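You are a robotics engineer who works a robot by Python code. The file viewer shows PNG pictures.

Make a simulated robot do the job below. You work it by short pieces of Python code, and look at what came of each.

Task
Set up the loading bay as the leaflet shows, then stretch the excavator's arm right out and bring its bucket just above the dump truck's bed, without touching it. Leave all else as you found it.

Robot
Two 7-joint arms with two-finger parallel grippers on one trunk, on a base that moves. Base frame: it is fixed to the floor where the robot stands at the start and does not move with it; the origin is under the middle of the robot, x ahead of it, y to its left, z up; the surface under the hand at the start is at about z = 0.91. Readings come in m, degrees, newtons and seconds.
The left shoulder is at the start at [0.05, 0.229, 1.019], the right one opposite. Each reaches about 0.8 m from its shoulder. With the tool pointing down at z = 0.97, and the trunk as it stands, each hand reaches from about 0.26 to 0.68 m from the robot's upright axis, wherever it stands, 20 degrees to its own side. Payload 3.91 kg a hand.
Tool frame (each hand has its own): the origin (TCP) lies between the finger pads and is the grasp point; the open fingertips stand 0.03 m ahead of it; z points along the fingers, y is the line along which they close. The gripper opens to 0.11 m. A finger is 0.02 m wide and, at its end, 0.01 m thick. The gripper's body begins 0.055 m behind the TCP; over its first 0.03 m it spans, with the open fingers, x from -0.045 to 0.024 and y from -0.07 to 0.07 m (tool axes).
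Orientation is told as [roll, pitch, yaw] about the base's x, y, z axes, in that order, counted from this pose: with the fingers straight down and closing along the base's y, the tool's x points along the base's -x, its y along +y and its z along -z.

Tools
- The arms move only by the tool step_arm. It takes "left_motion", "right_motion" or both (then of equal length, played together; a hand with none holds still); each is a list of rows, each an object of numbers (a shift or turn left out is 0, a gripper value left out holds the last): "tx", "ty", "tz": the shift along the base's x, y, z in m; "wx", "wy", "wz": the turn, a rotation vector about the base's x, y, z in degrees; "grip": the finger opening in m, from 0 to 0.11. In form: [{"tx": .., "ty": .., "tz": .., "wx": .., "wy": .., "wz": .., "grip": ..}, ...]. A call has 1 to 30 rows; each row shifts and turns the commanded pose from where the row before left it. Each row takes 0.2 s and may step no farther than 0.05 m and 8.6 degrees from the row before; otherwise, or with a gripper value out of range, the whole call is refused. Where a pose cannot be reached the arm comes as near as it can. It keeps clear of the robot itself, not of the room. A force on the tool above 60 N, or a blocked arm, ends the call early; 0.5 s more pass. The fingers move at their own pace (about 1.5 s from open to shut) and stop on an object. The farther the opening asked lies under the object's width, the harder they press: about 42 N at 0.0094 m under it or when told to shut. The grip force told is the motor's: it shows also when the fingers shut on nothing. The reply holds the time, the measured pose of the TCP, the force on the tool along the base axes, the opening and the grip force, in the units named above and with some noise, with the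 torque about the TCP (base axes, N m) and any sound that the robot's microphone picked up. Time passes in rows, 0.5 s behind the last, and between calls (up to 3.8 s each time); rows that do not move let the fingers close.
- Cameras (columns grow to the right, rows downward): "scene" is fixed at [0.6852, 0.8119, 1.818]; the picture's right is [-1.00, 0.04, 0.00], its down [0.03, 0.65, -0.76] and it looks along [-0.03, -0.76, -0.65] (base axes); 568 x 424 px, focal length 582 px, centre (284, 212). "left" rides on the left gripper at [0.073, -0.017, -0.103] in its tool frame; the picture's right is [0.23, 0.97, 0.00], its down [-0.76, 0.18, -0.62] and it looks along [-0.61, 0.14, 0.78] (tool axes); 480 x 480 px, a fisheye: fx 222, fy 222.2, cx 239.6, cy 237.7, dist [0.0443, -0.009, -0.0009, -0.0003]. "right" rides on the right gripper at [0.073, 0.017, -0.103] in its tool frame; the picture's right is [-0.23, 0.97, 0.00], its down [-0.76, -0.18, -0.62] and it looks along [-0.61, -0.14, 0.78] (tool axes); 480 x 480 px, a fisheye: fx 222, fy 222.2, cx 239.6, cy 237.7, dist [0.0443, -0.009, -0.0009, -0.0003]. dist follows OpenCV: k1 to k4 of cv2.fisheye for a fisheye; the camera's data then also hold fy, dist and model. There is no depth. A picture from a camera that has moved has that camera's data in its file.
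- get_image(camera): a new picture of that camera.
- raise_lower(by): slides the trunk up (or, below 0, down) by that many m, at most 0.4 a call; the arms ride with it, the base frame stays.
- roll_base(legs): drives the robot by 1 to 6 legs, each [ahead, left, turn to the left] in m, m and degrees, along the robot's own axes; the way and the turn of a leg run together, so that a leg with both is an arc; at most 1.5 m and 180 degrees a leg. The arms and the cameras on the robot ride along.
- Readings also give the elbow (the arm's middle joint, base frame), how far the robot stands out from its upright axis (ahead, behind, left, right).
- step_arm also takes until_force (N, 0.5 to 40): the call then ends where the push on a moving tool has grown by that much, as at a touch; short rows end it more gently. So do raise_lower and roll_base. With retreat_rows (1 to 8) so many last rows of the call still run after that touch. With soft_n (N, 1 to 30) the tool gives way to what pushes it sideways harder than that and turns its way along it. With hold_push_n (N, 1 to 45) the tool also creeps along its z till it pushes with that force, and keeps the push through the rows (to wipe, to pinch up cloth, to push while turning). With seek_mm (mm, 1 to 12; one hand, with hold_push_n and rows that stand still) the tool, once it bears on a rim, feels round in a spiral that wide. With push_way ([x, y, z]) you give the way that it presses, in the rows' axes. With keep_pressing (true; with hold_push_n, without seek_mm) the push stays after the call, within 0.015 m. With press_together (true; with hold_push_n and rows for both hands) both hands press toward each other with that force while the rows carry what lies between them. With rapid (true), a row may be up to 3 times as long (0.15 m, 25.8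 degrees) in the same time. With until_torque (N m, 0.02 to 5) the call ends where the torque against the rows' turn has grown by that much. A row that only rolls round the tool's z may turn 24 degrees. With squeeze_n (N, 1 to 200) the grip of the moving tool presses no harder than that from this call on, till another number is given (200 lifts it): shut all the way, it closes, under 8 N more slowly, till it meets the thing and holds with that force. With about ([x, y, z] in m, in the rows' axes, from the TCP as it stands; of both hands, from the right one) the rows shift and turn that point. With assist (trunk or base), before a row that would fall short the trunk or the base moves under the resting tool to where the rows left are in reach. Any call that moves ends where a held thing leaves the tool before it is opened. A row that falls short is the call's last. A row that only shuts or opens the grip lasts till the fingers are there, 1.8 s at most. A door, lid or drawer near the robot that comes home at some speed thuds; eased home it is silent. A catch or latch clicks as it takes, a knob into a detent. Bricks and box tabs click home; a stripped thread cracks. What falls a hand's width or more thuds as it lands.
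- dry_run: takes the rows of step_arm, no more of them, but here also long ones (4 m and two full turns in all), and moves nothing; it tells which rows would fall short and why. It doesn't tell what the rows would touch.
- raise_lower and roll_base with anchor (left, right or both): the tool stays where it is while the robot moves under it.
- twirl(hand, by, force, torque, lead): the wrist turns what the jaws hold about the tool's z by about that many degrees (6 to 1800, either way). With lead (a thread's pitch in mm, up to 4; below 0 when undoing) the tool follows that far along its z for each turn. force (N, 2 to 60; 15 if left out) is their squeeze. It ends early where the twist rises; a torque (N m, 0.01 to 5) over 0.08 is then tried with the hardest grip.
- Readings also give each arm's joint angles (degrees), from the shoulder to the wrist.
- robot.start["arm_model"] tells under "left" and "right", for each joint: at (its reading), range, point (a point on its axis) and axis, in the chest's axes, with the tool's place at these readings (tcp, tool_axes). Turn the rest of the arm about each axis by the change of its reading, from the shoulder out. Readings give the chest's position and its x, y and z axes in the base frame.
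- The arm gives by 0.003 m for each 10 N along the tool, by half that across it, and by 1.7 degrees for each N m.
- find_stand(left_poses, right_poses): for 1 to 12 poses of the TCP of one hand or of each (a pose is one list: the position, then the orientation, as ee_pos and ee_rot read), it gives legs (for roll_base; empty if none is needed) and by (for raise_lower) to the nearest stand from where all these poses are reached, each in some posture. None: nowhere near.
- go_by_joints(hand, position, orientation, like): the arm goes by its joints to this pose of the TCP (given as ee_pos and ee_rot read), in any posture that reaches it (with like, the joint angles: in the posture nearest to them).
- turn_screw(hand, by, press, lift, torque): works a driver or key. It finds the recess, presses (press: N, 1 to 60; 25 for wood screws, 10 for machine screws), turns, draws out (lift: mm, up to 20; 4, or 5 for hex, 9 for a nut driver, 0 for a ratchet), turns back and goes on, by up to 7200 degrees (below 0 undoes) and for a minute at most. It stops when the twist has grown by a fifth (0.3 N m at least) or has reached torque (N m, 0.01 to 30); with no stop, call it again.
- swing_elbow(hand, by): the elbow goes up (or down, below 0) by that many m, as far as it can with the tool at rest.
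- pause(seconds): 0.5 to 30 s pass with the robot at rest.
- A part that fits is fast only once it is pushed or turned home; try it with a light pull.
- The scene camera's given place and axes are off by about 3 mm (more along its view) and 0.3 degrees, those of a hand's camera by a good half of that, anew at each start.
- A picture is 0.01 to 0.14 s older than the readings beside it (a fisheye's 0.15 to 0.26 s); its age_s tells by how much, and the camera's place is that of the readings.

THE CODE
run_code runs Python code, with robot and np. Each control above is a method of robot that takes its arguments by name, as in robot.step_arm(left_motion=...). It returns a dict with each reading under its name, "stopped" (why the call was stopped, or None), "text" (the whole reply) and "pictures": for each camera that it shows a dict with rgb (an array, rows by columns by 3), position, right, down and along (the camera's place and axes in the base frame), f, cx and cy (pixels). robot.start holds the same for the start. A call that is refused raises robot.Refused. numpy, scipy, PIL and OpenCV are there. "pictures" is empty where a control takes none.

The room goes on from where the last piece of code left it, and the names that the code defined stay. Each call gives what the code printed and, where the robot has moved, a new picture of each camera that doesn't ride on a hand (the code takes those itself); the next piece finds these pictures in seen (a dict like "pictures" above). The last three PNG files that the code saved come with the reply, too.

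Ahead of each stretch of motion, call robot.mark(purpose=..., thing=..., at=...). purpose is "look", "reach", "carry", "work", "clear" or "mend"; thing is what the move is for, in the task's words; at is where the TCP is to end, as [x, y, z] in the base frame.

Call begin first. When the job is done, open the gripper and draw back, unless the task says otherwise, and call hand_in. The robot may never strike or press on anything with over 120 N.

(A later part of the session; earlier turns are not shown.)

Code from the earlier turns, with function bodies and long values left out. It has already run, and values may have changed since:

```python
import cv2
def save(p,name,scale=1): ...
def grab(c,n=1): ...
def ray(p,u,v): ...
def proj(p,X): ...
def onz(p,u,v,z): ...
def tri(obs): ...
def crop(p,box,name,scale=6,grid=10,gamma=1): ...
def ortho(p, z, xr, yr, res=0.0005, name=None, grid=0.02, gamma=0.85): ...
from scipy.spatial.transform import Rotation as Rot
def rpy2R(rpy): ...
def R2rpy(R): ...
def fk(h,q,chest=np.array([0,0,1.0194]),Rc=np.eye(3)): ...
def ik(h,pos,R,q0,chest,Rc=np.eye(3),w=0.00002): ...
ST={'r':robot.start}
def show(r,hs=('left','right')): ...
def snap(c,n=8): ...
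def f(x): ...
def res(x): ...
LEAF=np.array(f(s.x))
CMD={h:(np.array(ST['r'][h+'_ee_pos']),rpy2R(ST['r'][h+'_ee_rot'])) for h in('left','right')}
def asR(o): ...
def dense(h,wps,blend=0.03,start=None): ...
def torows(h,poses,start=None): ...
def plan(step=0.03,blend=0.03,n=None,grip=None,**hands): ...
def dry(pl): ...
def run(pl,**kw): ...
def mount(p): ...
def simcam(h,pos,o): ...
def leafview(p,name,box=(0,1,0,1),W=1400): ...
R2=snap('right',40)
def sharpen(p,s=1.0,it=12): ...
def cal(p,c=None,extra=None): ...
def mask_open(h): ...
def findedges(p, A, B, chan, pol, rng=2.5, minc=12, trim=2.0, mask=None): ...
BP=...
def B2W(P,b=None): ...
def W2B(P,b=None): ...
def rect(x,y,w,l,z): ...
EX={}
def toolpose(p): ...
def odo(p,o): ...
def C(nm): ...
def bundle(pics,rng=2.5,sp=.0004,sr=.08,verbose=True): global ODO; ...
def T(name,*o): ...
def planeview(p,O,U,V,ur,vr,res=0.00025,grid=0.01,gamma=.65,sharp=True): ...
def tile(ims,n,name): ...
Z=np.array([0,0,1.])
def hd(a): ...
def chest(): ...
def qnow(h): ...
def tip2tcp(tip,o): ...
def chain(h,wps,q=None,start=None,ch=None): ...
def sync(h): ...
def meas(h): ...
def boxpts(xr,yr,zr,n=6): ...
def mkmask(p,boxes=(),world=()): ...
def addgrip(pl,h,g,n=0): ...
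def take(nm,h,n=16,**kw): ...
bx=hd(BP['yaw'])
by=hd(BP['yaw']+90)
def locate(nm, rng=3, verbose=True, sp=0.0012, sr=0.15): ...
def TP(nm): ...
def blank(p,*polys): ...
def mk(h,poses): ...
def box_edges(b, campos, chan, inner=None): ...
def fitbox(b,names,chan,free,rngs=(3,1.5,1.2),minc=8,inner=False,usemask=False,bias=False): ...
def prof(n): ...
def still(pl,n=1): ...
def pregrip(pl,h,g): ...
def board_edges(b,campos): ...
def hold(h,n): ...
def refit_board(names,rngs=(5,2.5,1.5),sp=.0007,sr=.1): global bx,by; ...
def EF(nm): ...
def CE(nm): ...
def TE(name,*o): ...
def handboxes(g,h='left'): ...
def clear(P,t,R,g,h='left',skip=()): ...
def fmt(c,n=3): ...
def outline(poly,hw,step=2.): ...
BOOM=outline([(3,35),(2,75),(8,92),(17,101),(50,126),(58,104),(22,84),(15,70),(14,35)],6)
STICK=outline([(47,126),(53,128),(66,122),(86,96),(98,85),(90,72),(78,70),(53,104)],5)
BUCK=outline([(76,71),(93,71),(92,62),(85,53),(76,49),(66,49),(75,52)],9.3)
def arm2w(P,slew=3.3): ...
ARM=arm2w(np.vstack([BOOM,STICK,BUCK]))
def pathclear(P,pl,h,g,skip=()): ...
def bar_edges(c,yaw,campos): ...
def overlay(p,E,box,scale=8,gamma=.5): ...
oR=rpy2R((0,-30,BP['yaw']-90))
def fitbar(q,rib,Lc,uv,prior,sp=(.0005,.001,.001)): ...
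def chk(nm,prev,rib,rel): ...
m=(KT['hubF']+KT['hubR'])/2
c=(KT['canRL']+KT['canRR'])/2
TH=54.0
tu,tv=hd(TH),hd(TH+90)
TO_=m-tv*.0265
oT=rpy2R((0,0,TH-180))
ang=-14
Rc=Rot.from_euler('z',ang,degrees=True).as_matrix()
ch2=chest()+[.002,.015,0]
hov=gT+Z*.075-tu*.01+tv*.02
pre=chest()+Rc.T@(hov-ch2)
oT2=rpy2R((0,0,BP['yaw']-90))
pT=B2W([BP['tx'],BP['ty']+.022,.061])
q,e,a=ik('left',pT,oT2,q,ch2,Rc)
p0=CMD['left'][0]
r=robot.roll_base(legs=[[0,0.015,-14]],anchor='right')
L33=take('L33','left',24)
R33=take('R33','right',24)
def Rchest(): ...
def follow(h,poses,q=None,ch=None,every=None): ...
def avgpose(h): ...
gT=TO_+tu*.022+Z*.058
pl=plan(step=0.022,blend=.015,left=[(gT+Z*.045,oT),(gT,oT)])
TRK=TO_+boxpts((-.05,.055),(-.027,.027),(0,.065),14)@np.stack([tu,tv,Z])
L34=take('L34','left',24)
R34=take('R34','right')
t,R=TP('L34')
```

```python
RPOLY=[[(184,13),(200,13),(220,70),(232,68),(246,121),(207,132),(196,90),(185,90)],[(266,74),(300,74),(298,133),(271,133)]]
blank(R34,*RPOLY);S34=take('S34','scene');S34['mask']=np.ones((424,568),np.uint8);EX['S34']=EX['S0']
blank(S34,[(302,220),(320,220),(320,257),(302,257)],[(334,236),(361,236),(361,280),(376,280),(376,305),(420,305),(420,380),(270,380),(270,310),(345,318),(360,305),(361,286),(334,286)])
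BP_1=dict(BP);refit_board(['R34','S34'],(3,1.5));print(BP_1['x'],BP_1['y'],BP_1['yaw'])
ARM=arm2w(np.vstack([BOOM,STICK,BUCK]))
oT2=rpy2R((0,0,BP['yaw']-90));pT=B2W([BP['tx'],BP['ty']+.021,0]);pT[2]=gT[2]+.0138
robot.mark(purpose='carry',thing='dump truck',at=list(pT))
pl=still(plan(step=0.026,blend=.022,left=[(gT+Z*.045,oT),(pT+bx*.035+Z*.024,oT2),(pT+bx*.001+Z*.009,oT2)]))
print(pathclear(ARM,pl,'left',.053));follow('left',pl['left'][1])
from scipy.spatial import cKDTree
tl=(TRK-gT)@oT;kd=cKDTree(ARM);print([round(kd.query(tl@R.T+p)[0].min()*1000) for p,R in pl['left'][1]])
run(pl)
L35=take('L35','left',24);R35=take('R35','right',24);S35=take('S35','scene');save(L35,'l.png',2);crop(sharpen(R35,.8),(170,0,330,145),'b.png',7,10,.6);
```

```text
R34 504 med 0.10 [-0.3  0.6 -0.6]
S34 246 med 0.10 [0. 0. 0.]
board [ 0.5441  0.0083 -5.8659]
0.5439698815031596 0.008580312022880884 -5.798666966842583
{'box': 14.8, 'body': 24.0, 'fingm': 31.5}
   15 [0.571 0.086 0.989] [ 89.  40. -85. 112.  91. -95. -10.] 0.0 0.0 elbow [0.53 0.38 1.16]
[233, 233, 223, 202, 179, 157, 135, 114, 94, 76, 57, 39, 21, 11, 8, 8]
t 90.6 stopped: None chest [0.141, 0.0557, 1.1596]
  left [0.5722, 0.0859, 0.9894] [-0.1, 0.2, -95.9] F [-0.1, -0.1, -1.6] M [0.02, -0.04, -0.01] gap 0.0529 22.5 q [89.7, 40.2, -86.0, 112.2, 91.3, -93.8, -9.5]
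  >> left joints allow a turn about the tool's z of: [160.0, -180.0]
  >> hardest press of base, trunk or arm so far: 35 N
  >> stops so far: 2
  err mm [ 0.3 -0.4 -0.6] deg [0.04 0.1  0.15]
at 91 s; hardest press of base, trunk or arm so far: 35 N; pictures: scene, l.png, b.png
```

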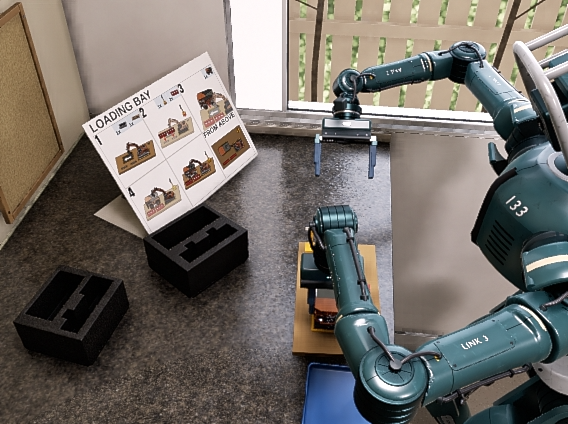

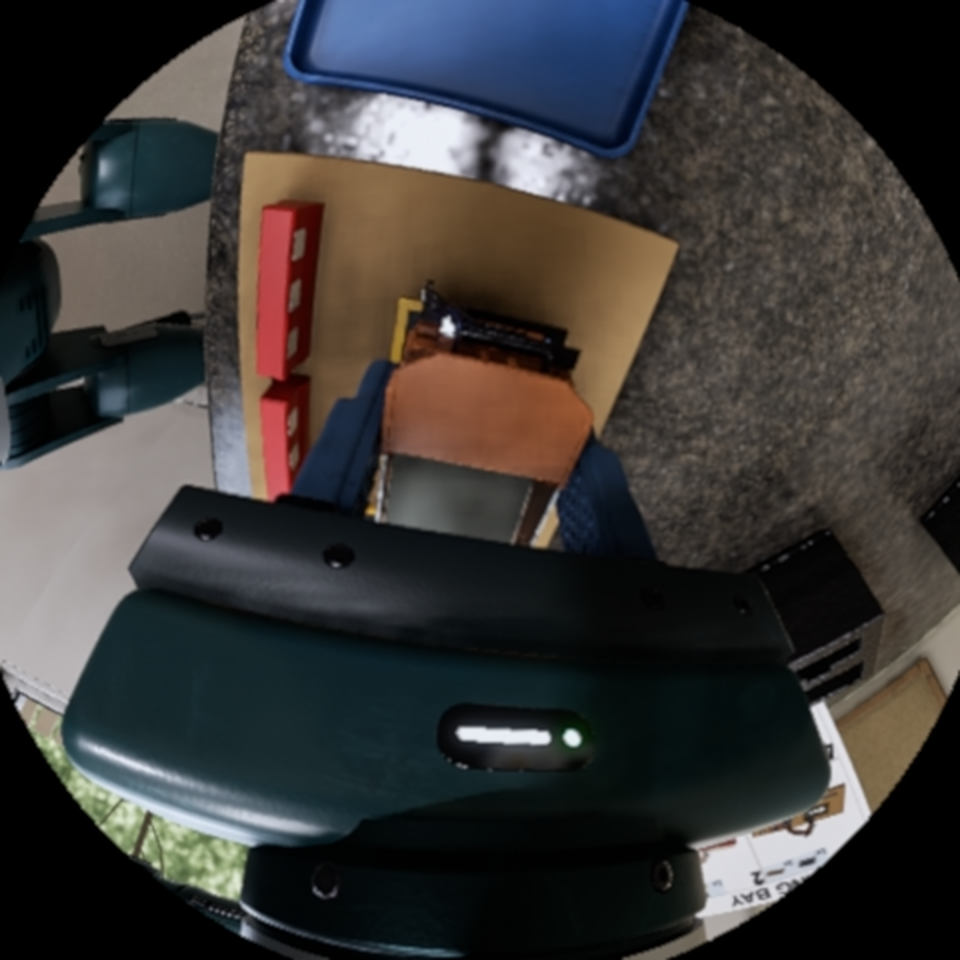

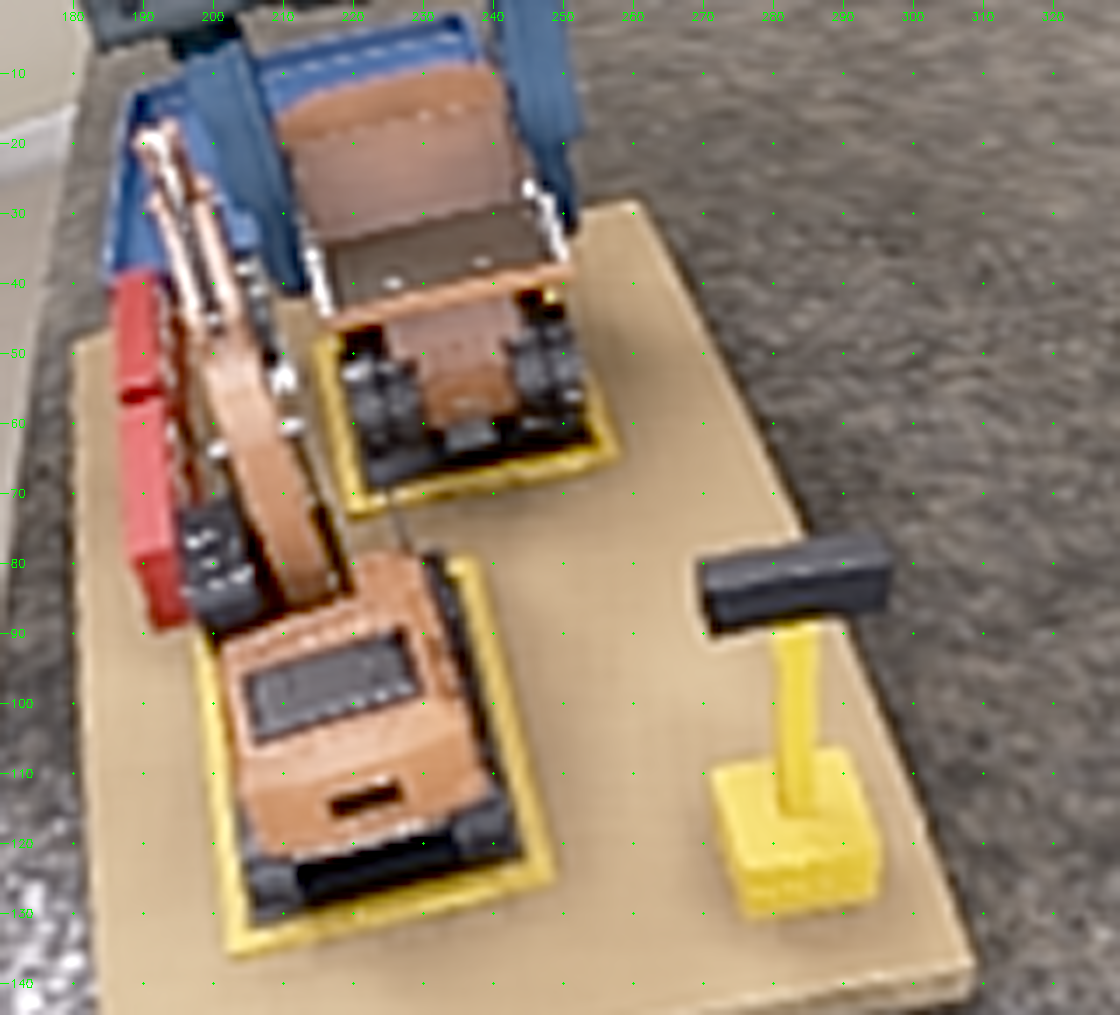

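```python
blank(L35,[(127,97),(165,97),(158,255),(130,255)],[(208,138),(292,165),(300,215),(282,275),(186,260),(190,185)])
locate('L35',4,True,.0015,.15);t,R=TP('L35');print('truck in bay',(W2B(t)-[BP['tx'],BP['ty']+.021,0])*1000)
blank(R35,*RPOLY,[(190,0),(255,0),(256,63),(221,70),(205,45)]);locate('R35',3,True)
OT=B2W([BP['tx'],BP['ty'],0])
tile([planeview(C('L35'),OT+Z*z,bx,by,(-.045,.045),(-.06,.07),.0002) for z in(.003,.074)]+[planeview(C('R35'),OT+Z*z,bx,by,(-.045,.045),(-.06,.07),.0002) for z in(.003,.024,.0615,.074)],3,'a.png')
tile([crop(sharpen(p,.8),(175,130,310,280),'b.png',5,10,.5) for p in(L34,L35)],2,'b.png')
```

```text
L35 309 med 0.10 bias 0.00 tool [0.5719 0.0864 0.9899] [ -0.08  -0.06 -95.88] vs reading [0.6 1.2 1.2]
truck in bay [ 1.7982  0.9297 68.9665]
R35 336 med 0.10 bias 0.00 tool [ 0.5044 -0.2717  1.0471] [  0.47  48.97 -96.1 ] vs reading [-0.4 -0.8  0.9]
at 91 s; hardest press of base, trunk or arm so far: 35 N; pictures: a.png, b.png
```

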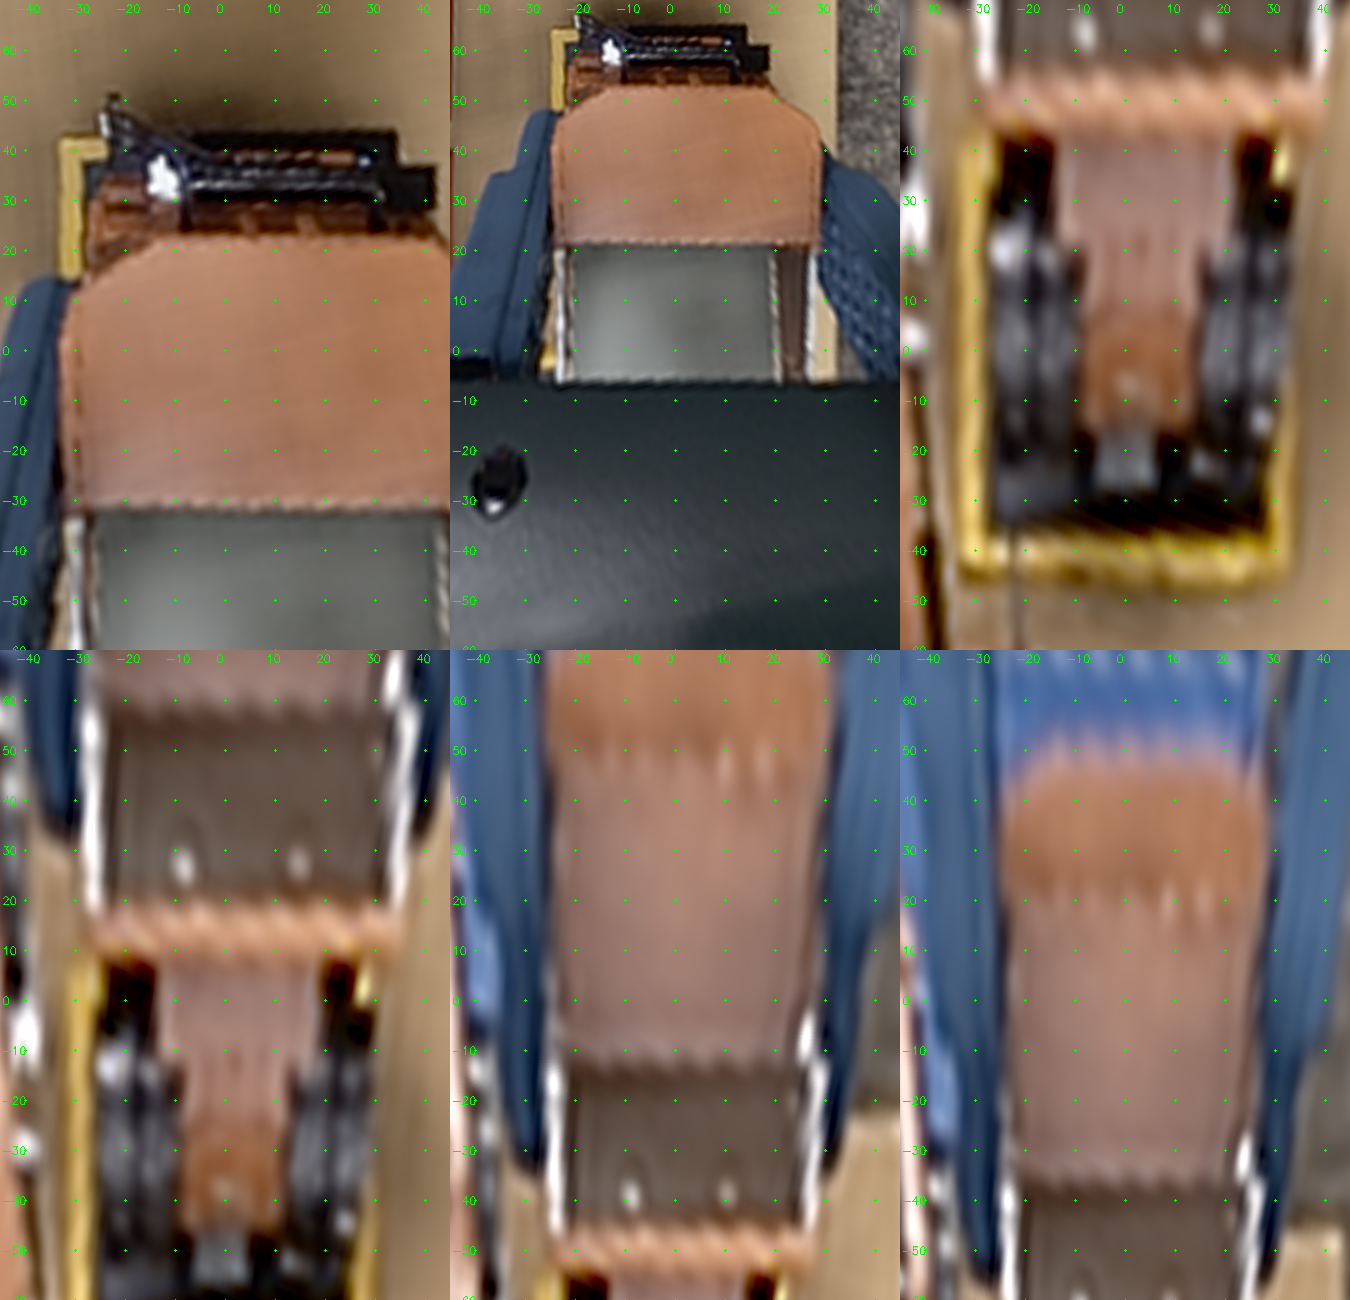

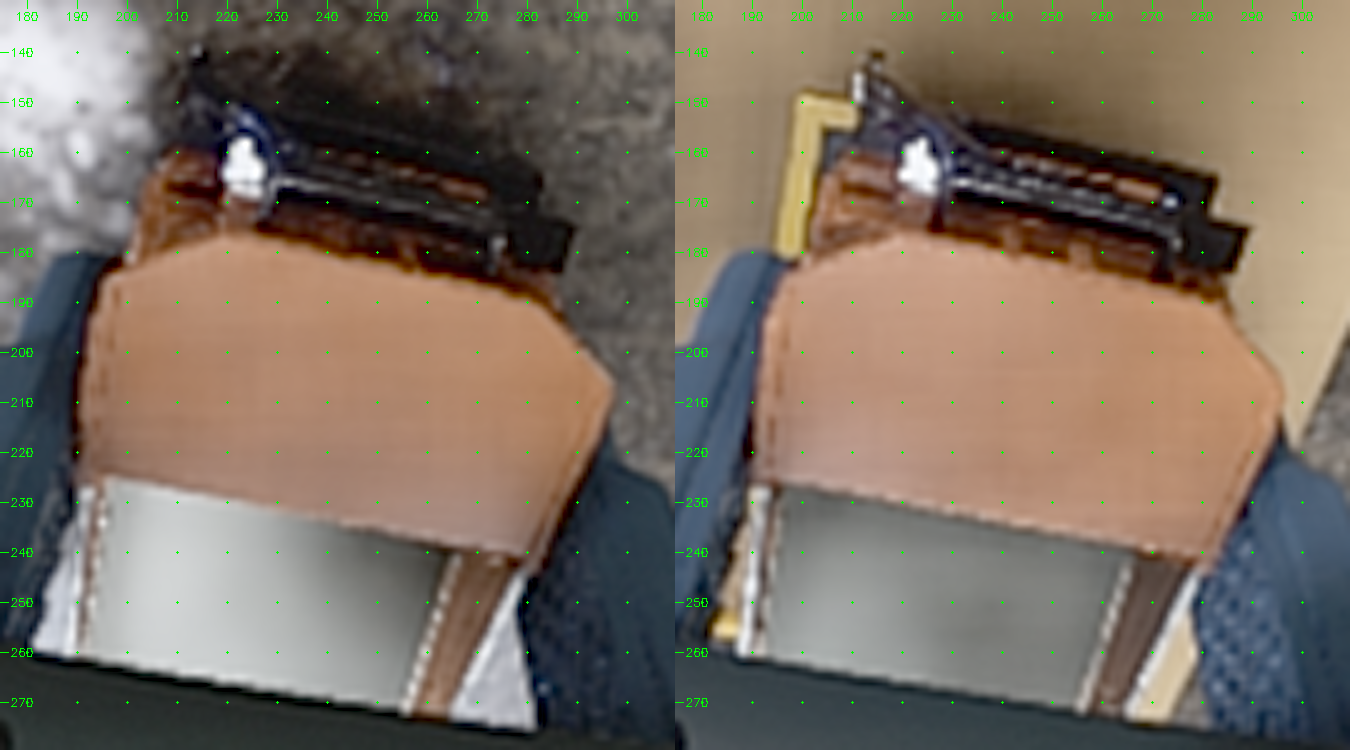

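```python
p0,R0_=CMD['left'];d=-0.0018*bx-0.0003*by
poses=[(p0+d-Z*.002,R0_)]+[(p0+d-Z*(.002+.0018*i),R0_) for i in range(1,9)]
run(mk('left',poses),until_force=5)
L36=take('L36','left',24);R36=take('R36','right',24);L36['mask']=L35['mask'];R36['mask']=R35['mask']
locate('L36',4,True,.0015,.15);locate('R36');t,R=TP('L36');print('truck in bay',(W2B(t)-[BP['tx'],BP['ty']+.021,0])*1000,'pick z',TP('L34')[0][2])
tile([planeview(C('L36'),OT+Z*z,bx,by,(-.045,.045),(-.06,.07),.0002) for z in(.003,.065)]+[planeview(C('R36'),OT+Z*z,bx,by,(-.045,.045),(-.06,.07),.0002) for z in(.003,.015,.0525,.065)],3,'a.png')
crop(sharpen(R36,.8),(180,0,280,90),'b.png',10,10,.55);
```

```text
t 92.6 stopped: stopped in row 7 (left hand): the force on the tool changed by as much as was asked; the commanded pose now lies on the row's line, as far along as the tool got chest [0.1409, 0.0558, 1.1595]
  left [0.5709, 0.0856, 0.9807] [0.0, 0.1, -95.9] F [-0.2, 1.0, 0.0] M [-0.03, 0.0, 0.01] gap 0.0529 22.0 q [88.7, 40.3, -86.5, 112.6, 90.1, -92.9, -9.2]
  >> left joints allow a turn about the tool's z of: [160.0, -180.0]
  >> hardest press of base, trunk or arm so far: 35 N
  >> stops so far: 2
  >> stopped in row 7 (left hand): the force on the tool changed by as much as was asked; the commanded pose now lies on the row's line, as far along as the tool got
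L36 314 med 0.10 bias 0.00 tool [0.5699 0.0859 0.9804] [  0.04  -0.04 -95.98] vs reading [-0.1  0.2  0.3]
truck in bay [-0.138   0.1801 59.4933] pick z 0.9654665529045722
at 93 s; hardest press of base, trunk or arm so far: 35 N; pictures: scene, a.png, b.png
```

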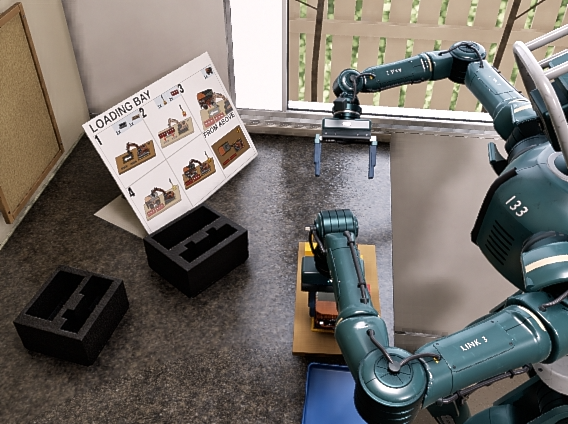

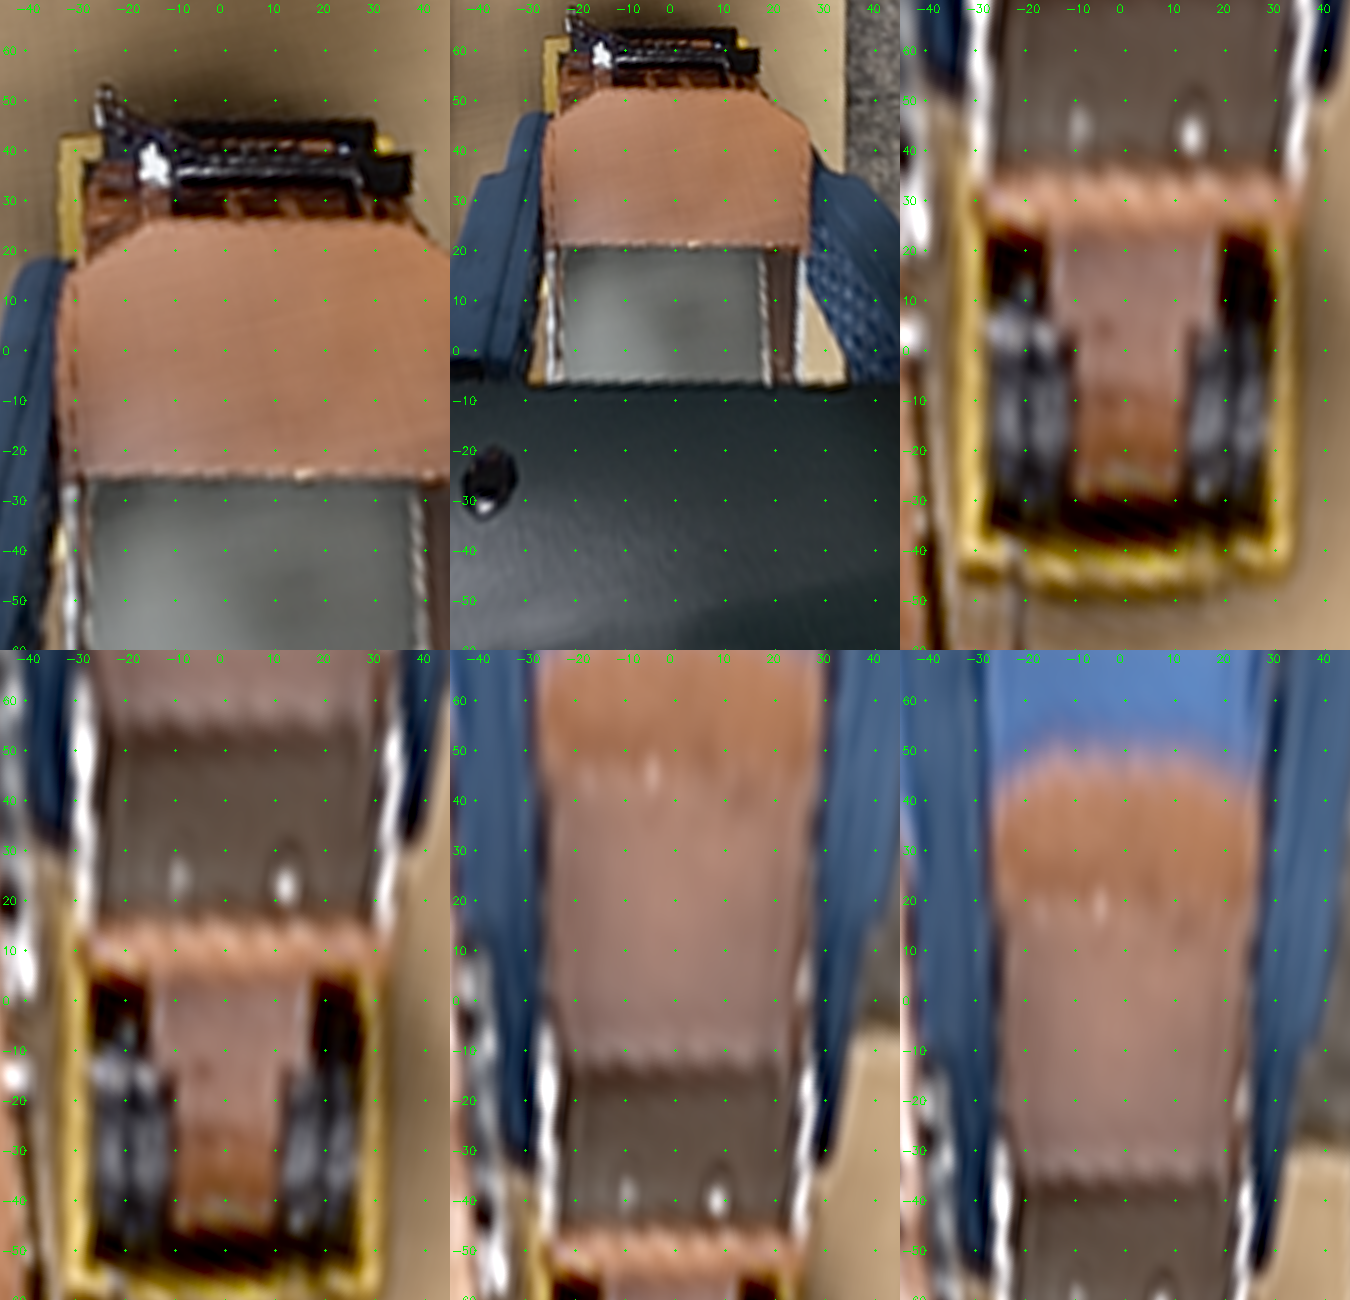

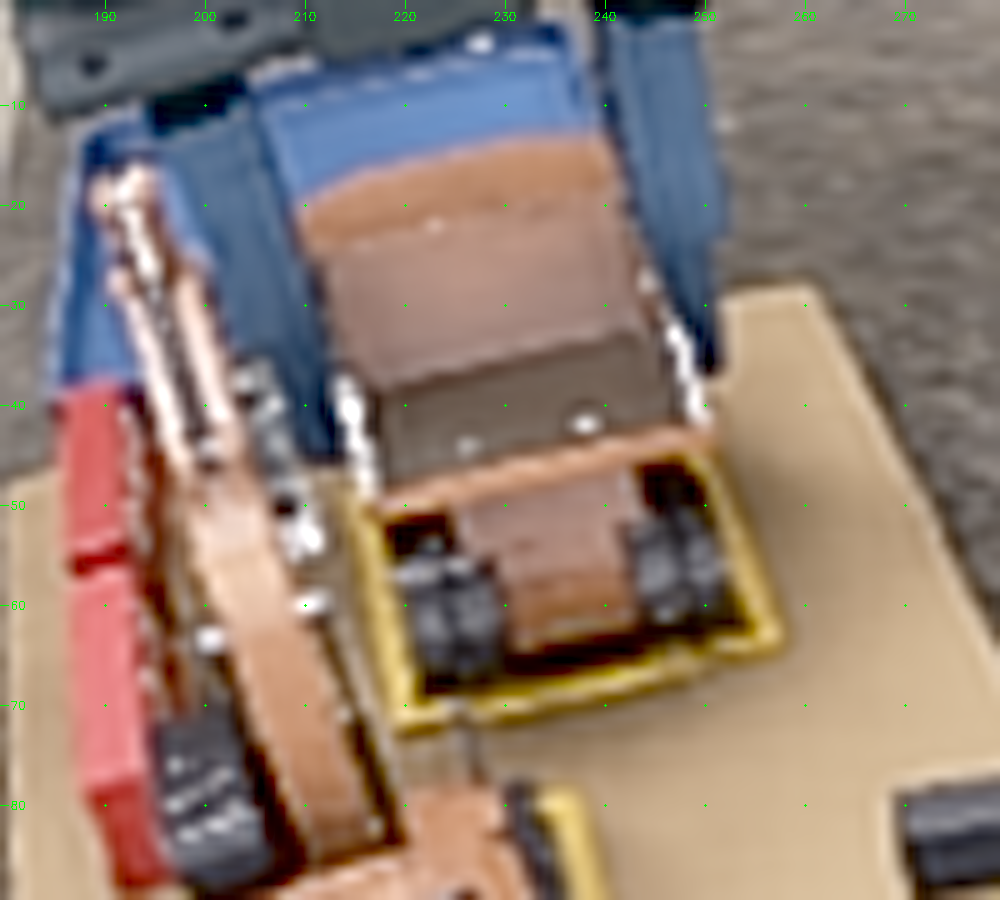

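```python
qL=sharpen(R2,0.8,20);qL['rgbf']=255*(qL['rgbf']/215).clip(0,1)**0.65
def leafsample(px,py,box,W):
    BR,TR,TL,BL=LEAF;H=int(W*0.707*(box[3]-box[2])/(box[1]-box[0]))
    u=box[0]+px/(W-1)*(box[1]-box[0]);v=box[2]+py/(H-1)*(box[3]-box[2])
    X=TL+u[...,None]*(TR-TL)+v[...,None]*(BL-TL);uv=proj(qL,X).astype(np.float32)
    return np.clip(cv2.remap(qL['rgbf'].astype(np.float32),uv[...,0],uv[...,1],cv2.INTER_LANCZOS4),0,255).astype(np.uint8)
def leafplane(corners,box,W,slew,ur=(-55,135),zr=(0,140),res=.25):
    Bc=np.array([(-85,150,1),(-85,-150,1),(85,-150,1),(85,150,1)],float);M=np.linalg.lstsq(Bc,np.array(corners,float),rcond=None)[0]
    s=np.hypot(M[0,0],M[1,0]);sv=np.hypot(M[0,1],M[1,1]);kz=-np.sqrt(s*s-sv*sv);print('elev',np.degrees(np.arcsin(sv/s)),np.abs(Bc@M-corners).max())
    us=np.arange(*ur,res);zs=np.arange(zr[1],zr[0],-res);UU,ZZ=np.meshgrid(us,zs)
    X=-22.3-np.sin(np.radians(slew))*UU;Y=-62+np.cos(np.radians(slew))*UU
    a=leafsample(X*M[0,0]+Y*M[1,0]+M[2,0],X*M[0,1]+Y*M[1,1]+M[2,1]+kz*ZZ,box,W).copy()
    for z in range(0,zr[1],10):
        r=int((zr[1]-z)/res);cv2.putText(a,str(z),(2,r+4),0,.36,(0,160,0),1)
        for u in range(-50,ur[1],10):cv2.circle(a,(int((u-ur[0])/res),r),1,(0,255,0),-1)
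    for u in range(-50,ur[1],10):cv2.putText(a,str(u),(int((u-ur[0])/res)-9,12),0,.36,(0,160,0),1)
    return a
b5=(0.37,0.68,0.58,0.88);bc=(0.05,0.70,0.2,0.86)
LP=[leafplane([(54,645),(1187,757),(1320,432),(190,318)],b5,1400,-22),
 leafplane([(47,951),(632,1008),(699,842),(116,783)],bc,1500,-22),
 leafplane([(48,315),(628,378),(698,212),(121,152)],bc,1500,0),
 leafplane([(762,353),(1341,410),(1410,243),(832,185)],bc,1500,0)]
tile(LP,2,'a.png')
leafview(qL,'b.png',(0.68,1.0,0.18,0.52),1200)
```

```text
elev 30.47172307633113 0.7500000000002274
elev 30.25092813467295 0.5000000000003411
elev 30.076791486010567 0.7500000000001137
elev 30.61161038959481 0.2500000000002274
at 93 s; hardest press of base, trunk or arm so far: 35 N; pictures: a.png, b.png
```

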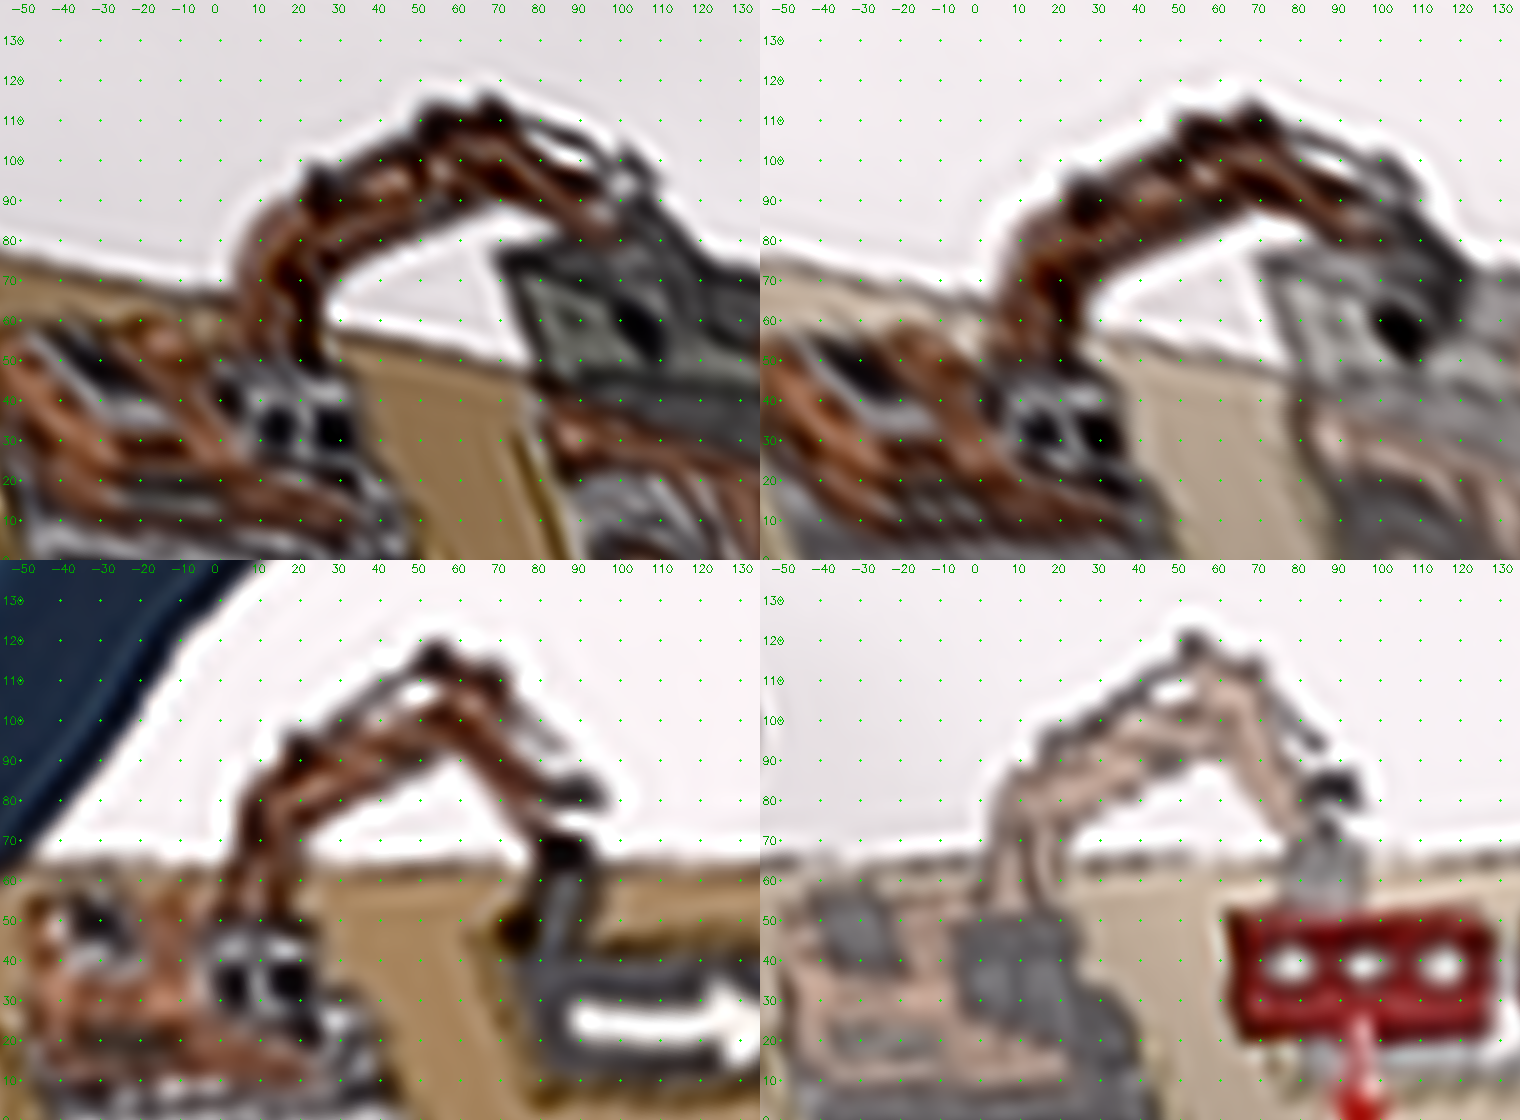

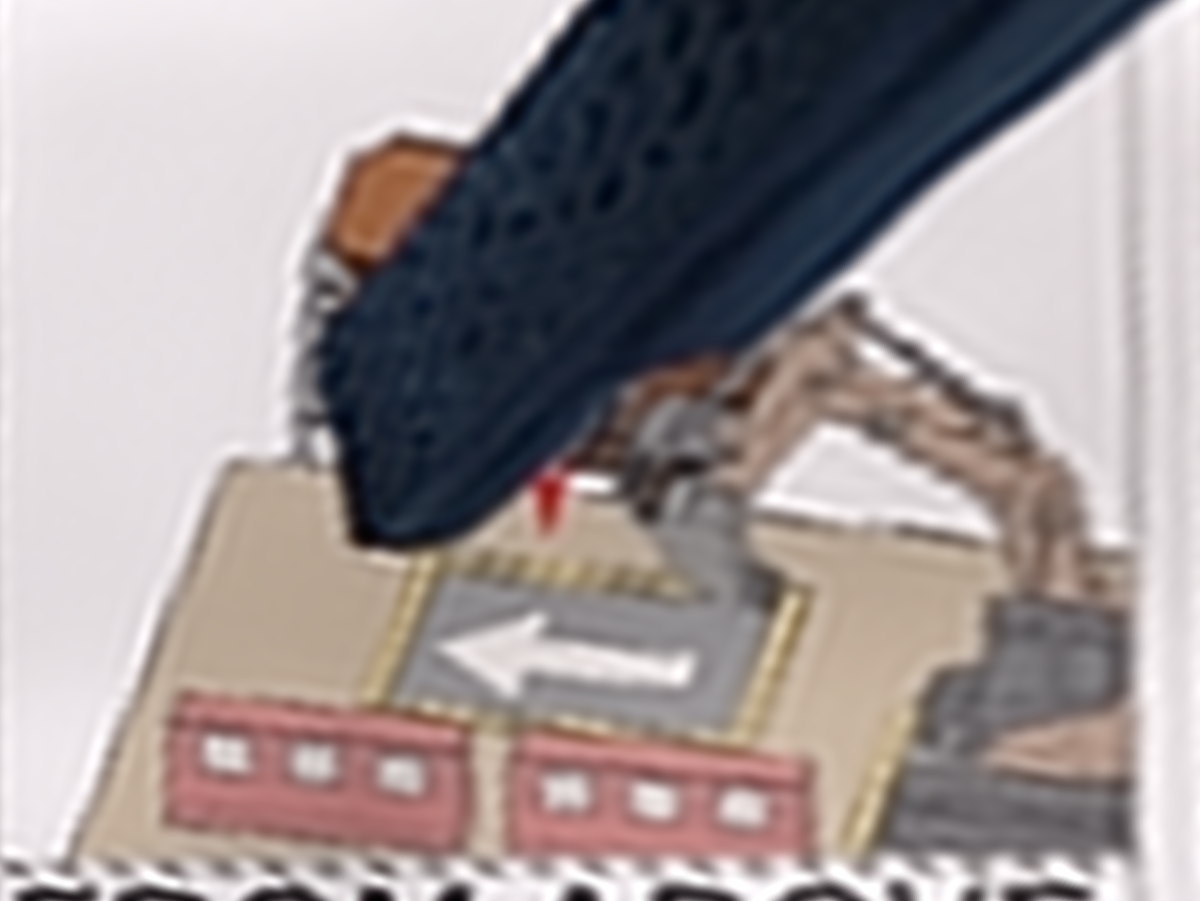

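```python
SL0=3.3
def aframe(slew=SL0):
    o,h=EF('L99');return o+hd(h+90)*(-.0007),h+slew
def A2W(u,z,v=0,slew=SL0):
    o,h=aframe(slew);return o+(u*hd(h)+v*hd(h+90)+z*Z)/1000
def tpose(u,z,tilt,slew=SL0,v=0,back=0):
    R=rpy2R((0,tilt,aframe(slew)[1]-180));return A2W(u,z,v,slew)-(.03+back)*R[:,2],R
MAST=B2W(boxpts((BP['sx']-.016,BP['sx']+.016),(BP['sy']-.005,BP['sy']+.005),(0,.077),8))
TRK=OT+boxpts((-.027,.027),(-.05,.057),(0,.066),16)@np.stack([bx,by,Z])
BARS=B2W(boxpts((-.066,-.05),(-.007,.132),(0,.026),12))
HOUSE=np.array([A2W(*p) for p in boxpts((-46,22),(18,47),(-20.5,20.5),12)])
ENV=np.vstack([MAST,TRK,BARS])
CMD['left']=(TP('L36')[0],oT2);CMD['right']=(TP('R36')[0],TP('R36')[1])
p0=CMD['left'][0]
preL=tpose(63,85,-47,back=.04);preR=tpose(-20,31,55,back=.035)
pl=plan(step=0.024,blend=.02,left=[(p0+Z*.055,oT2),preL],right=[preR],grip={'right':0.056,'left':(0.03,4)})
print(len(pl['left'][0]),pathclear(np.vstack([ARM,ENV]),pl,'left',.068),pathclear(np.vstack([ARM,ENV,HOUSE]),pl,'right',.056))
print([round((p+.03*R[:,2])[2]-.921,3) for p,R in pl['left'][1]])
qL_=follow('left',pl['left'][1]);qR_=follow('right',pl['right'][1],every=3)
qL_=chain('left',[tpose(63,85,-47),tpose(72,100,-8),tpose(72,100,-8,-22),tpose(82,86,-17,-22)],qL_,preL)
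qR_=chain('right',[tpose(-20,31,55),tpose(-20,31,55,-22)],qR_,preR)
for s in(3.3,-10,-22): print(s,fmt(clear(ENV,*tpose(-20,31,55,s),.056,'right')),fmt(clear(ENV,*tpose(-20,31,55,s,back=.04),.056,'right')))
def cloud(t,R,g,h): return np.vstack([boxpts(*b,7) for b in handboxes(g,h).values()])@R.T+t
print(fmt(clear(cloud(*tpose(72,100,-4),.01,'left'),*tpose(-20,31,55),.04,'right')))
```

```text
13 {'tipp': 6.6, 'fingp': 6.9, 'tipm': 7.1} {'tipp': 8.8, 'tipm': 8.8, 'fingp': 14.7}
[np.float64(0.038), np.float64(0.057), np.float64(0.077), np.float64(0.086), np.float64(0.089), np.float64(0.092), np.float64(0.096), np.float64(0.099), np.float64(0.103), np.float64(0.107), np.float64(0.111), np.float64(0.113), np.float64(0.113)]
   12 [0.521 0.063 1.055] [ 76.  64. -69. 131. 102. -54. -15.] 0.0 0.0 elbow [0.46 0.49 1.13]
   0 [ 0.505 -0.266  1.044] [ 104.   67. -106.  100.  -38.   69.  -77.] 0.0 0.0 elbow [ 0.2  -0.48  1.19]
   3 [ 0.507 -0.227  1.03 ] [ 101.   64. -106.  103.  -37.   63.  -76.] 0.0 0.0 elbow [ 0.21 -0.48  1.18]
   6 [ 0.509 -0.185  1.014] [  98.   60. -106.  106.  -37.   56.  -75.] 0.0 0.0 elbow [ 0.23 -0.47  1.18]
   9 [ 0.512 -0.144  0.998] [  96.   55. -106.  108.  -37.   50.  -75.] 0.0 0.0 elbow [ 0.26 -0.46  1.17]
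   12 [ 0.513 -0.124  0.99 ] [  94.   53. -106.  108.  -37.   47.  -74.] 0.0 0.0 elbow [ 0.27 -0.46  1.17]
   0 [0.52  0.034 1.027] [ 74.  58. -73. 130.  93. -52. -10.] 0.0 0.0 elbow [0.48 0.47 1.12]
   3 [0.52  0.025 1.052] [ 96.  33. -81. 116.  99. -91.   6.] 0.0 0.0 elbow [0.54 0.35 1.19]
   2 [0.552 0.017 1.052] [ 94.  31. -80. 106. 101. -93. -27.] 0.0 0.0 elbow [0.55 0.33 1.18]
   0 [0.559 0.03  1.037] [ 89.  37. -78. 108. 102. -87. -32.] 0.0 0.0 elbow [0.54 0.37 1.16]
   0 [ 0.514 -0.095  0.97 ] [  92.   48. -108.  108.  -39.   42.  -73.] 0.0 0.0 elbow [ 0.29 -0.44  1.16]
   2 [ 0.496 -0.09   0.97 ] [ 117.   45. -139.  128.  -45.    1.  -48.] 0.0 0.0 elbow [ 0.28 -0.43  1.25]
3.3 {'fingp': 14.7, 'body': 22.0, 'tipp': 23.4} {'fingp': 15.4, 'tipp': 21.2, 'body': 61.9}
-10 {'fingp': 26.3, 'tipp': 32.8, 'body': 35.1} {'tipp': 33.7, 'fingp': 33.9, 'body': 75.1}
-22 {'fingp': 35.0, 'tipp': 39.5, 'body': 49.8} {'tipp': 45.4, 'fingp': 50.8, 'body': 89.1}
{'cam': 73.9, 'tipm': 98.1, 'tipp': 98.1}
at 93 s; hardest press of base, trunk or arm so far: 35 N; pictures: none, as the robot has not moved
```

```python
RT=52
preR=tpose(-20,31,RT,back=.035)
robot.mark(purpose='clear',thing='dump truck',at=list(p0+Z*.055))
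run(pregrip({'left':([],[])},'left',0.068))
robot.mark(purpose='reach',thing="excavator's arm and body",at=list(tpose(63,85,-47)[0]))
pl=still(plan(step=0.024,blend=.02,left=[(p0+Z*.055,oT2),preL],right=[preR],grip={'right':0.056,'left':(0.03,4)}))
dry(pl);r=run(pl);print(r['right_elbow'])
L37=take('L37','left',24);R37=take('R37','right',24);S37=take('S37','scene');save(L37,'l.png',2);save(R37,'r.png',2)
```

```text
t 93.2 stopped: None chest [0.141, 0.0557, 1.1596]
  left [0.5709, 0.0855, 0.9807] [0.1, 0.0, -95.8] F [-0.5, -0.1, -0.4] M [0.0, 0.0, -0.02] gap 0.0683 0.0 q [88.7, 40.3, -86.5, 112.7, 90.1, -92.9, -9.2]
  >> left joints allow a turn about the tool's z of: [160.0, -180.0]
  >> hardest press of base, trunk or arm so far: 35 N
  >> stops so far: 2
  err mm [ 0.  -0.3 -0.3] deg [-0.01 -0.04  0.06]
14 rows; every row is in reach
t 96.1 stopped: None chest [0.1409, 0.0549, 1.1617]
  left [0.5218, 0.0641, 1.0562] [0.1, -47.1, -92.4] F [-0.5, -0.2, 0.5] M [0.0, 0.02, 0.03] gap 0.0303 0.1 q [73.9, 63.4, -66.8, 130.8, 101.0, -55.3, -14.6]
  right [0.5132, -0.1203, 0.9932] [-0.1, 52.2, -92.6] F [-0.3, 0.0, -0.9] M [-0.02, 0.01, 0.05] gap 0.0557 0.1 q [95.2, 51.4, -106.0, 108.7, -41.5, 47.2, -69.5]
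  >> left joints allow a turn about the tool's z of: [160.0, -190.0]
  >> right joints allow a turn about the tool's z of: [280.0, -110.0]
  >> hardest press of base, trunk or arm so far: 35 N
  >> stops so far: 2
  err mm [ 1.4 -0.8  0.5] deg [-0.16 -0.06  0.26]
  err mm [-1.3  0.9  1.1] deg [0.04 0.04 0.04]
[0.2791, -0.4534, 1.1742]
at 96 s; hardest press of base, trunk or arm so far: 35 N; pictures: scene, l.png, r.png
```

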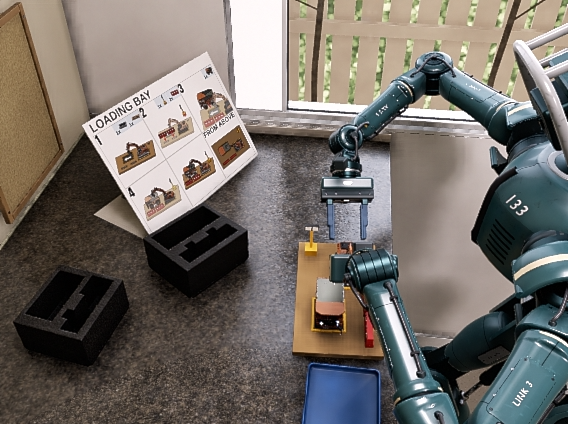

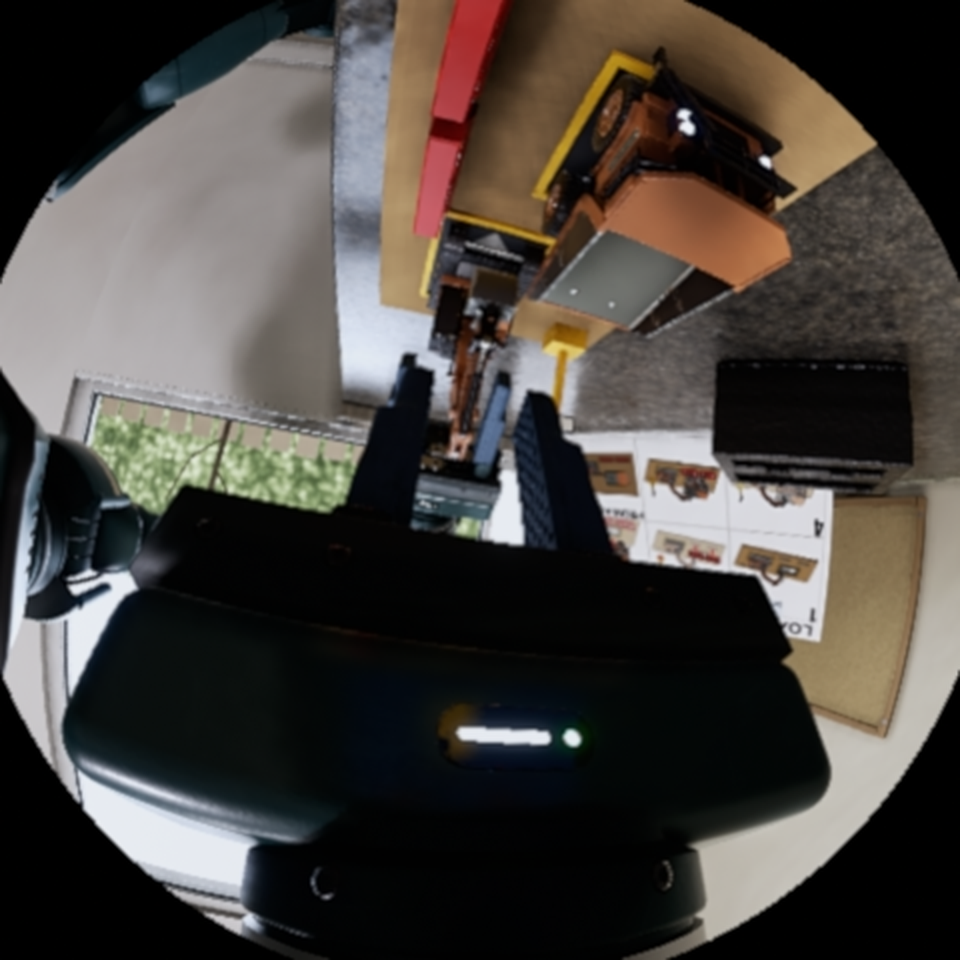

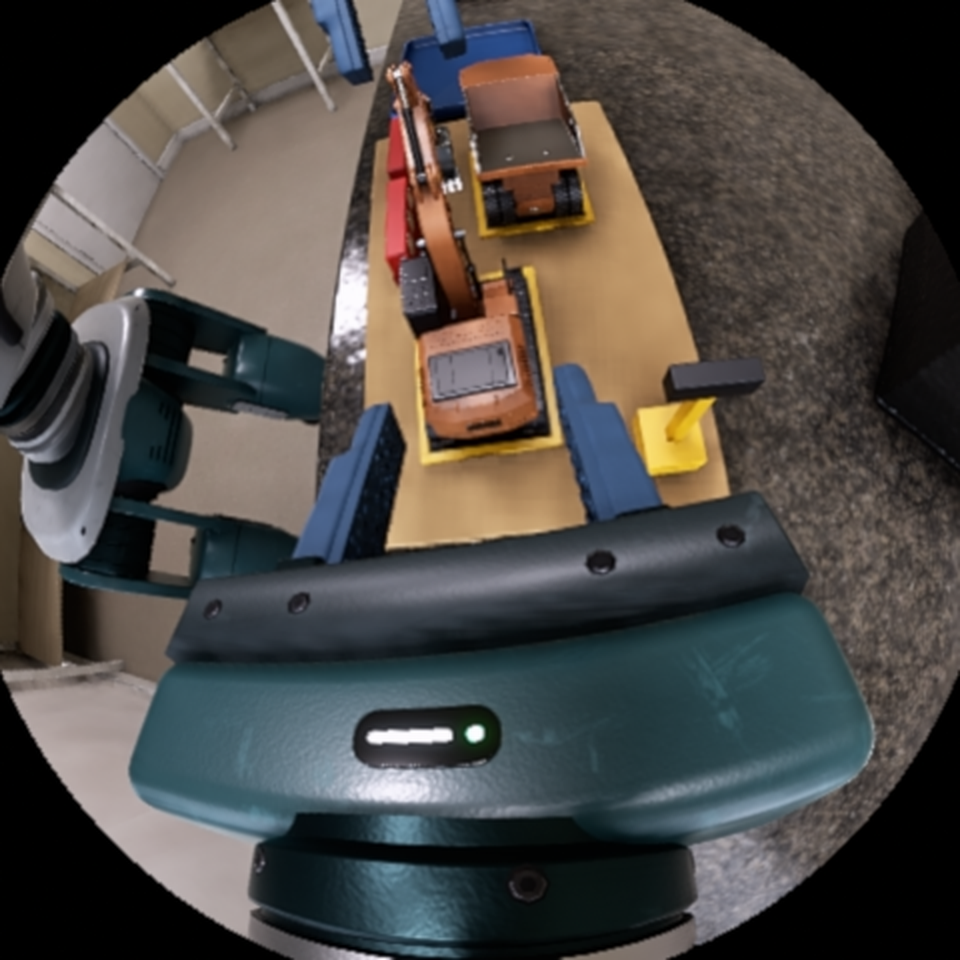

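```python
L37=take('L37','left',40)
blank(L37,[(224,0),(260,0),(222,120),(204,120)],[(305,42),(330,22),(395,72),(400,135),(318,172),(260,150),(275,95)],[(220,118),(272,128),(256,170),(255,240),(198,240),(198,175),(213,170)],[(268,158),(297,162),(290,220),(270,210)])
blank(R37,[(190,28),(210,28),(232,70),(240,135),(262,132),(276,218),(214,228),(205,165),(190,140)],[(228,30),(280,24),(295,85),(293,108),(242,115)],[(315,200),(330,180),(385,176),(385,198),(356,238),(320,240)])
locate('L37',4,True,.0015,.15);locate('R37',4,True,.0015,.15)
def AE(p): # overlay of arm model
    E=[]
    for P in([(3,35),(2,75),(8,92),(17,101),(50,126),(58,104),(22,84),(15,70),(14,35)],):
        pass
    return E
ims=[]
for n,box in(('L37',(185,95,305,245)),('R37',(180,20,300,170))):
    q=C(n);A_,C_,_=board_edges(BP,q['position']);ims.append(crop(sharpen(q,.8),box,'tmp.png',6,10,.45))
tile(ims,2,'a.png')
o,h=aframe()
tile([planeview(C('R37'),o+Z*z,hd(h-90),hd(h),(-.04,.04),(-.055,.05),.0002) for z in(.016,.03,.045)],3,'b.png')
tile([crop(sharpen(L37,.8),(212,115,272,240),'tmp.png',10,10,.4),crop(sharpen(R37,.8),(185,25,245,150),'tmp.png',10,10,.55)],2,'c.png')
import os;os.remove('tmp.png')
```

```text
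L37 411 med 0.10 bias -0.19 tool [0.5221 0.0662 1.0535] [ -0.01 -46.91 -92.44] vs reading [-0.7  3.6 -1.7]
R37 333 med 0.09 bias 0.00 tool [ 0.5128 -0.1225  0.9945] [ -0.01  51.76 -92.68] vs reading [ 1.  -1.6  0.4]
at 96 s; hardest press of base, trunk or arm so far: 35 N; pictures: a.png, b.png, c.png
```

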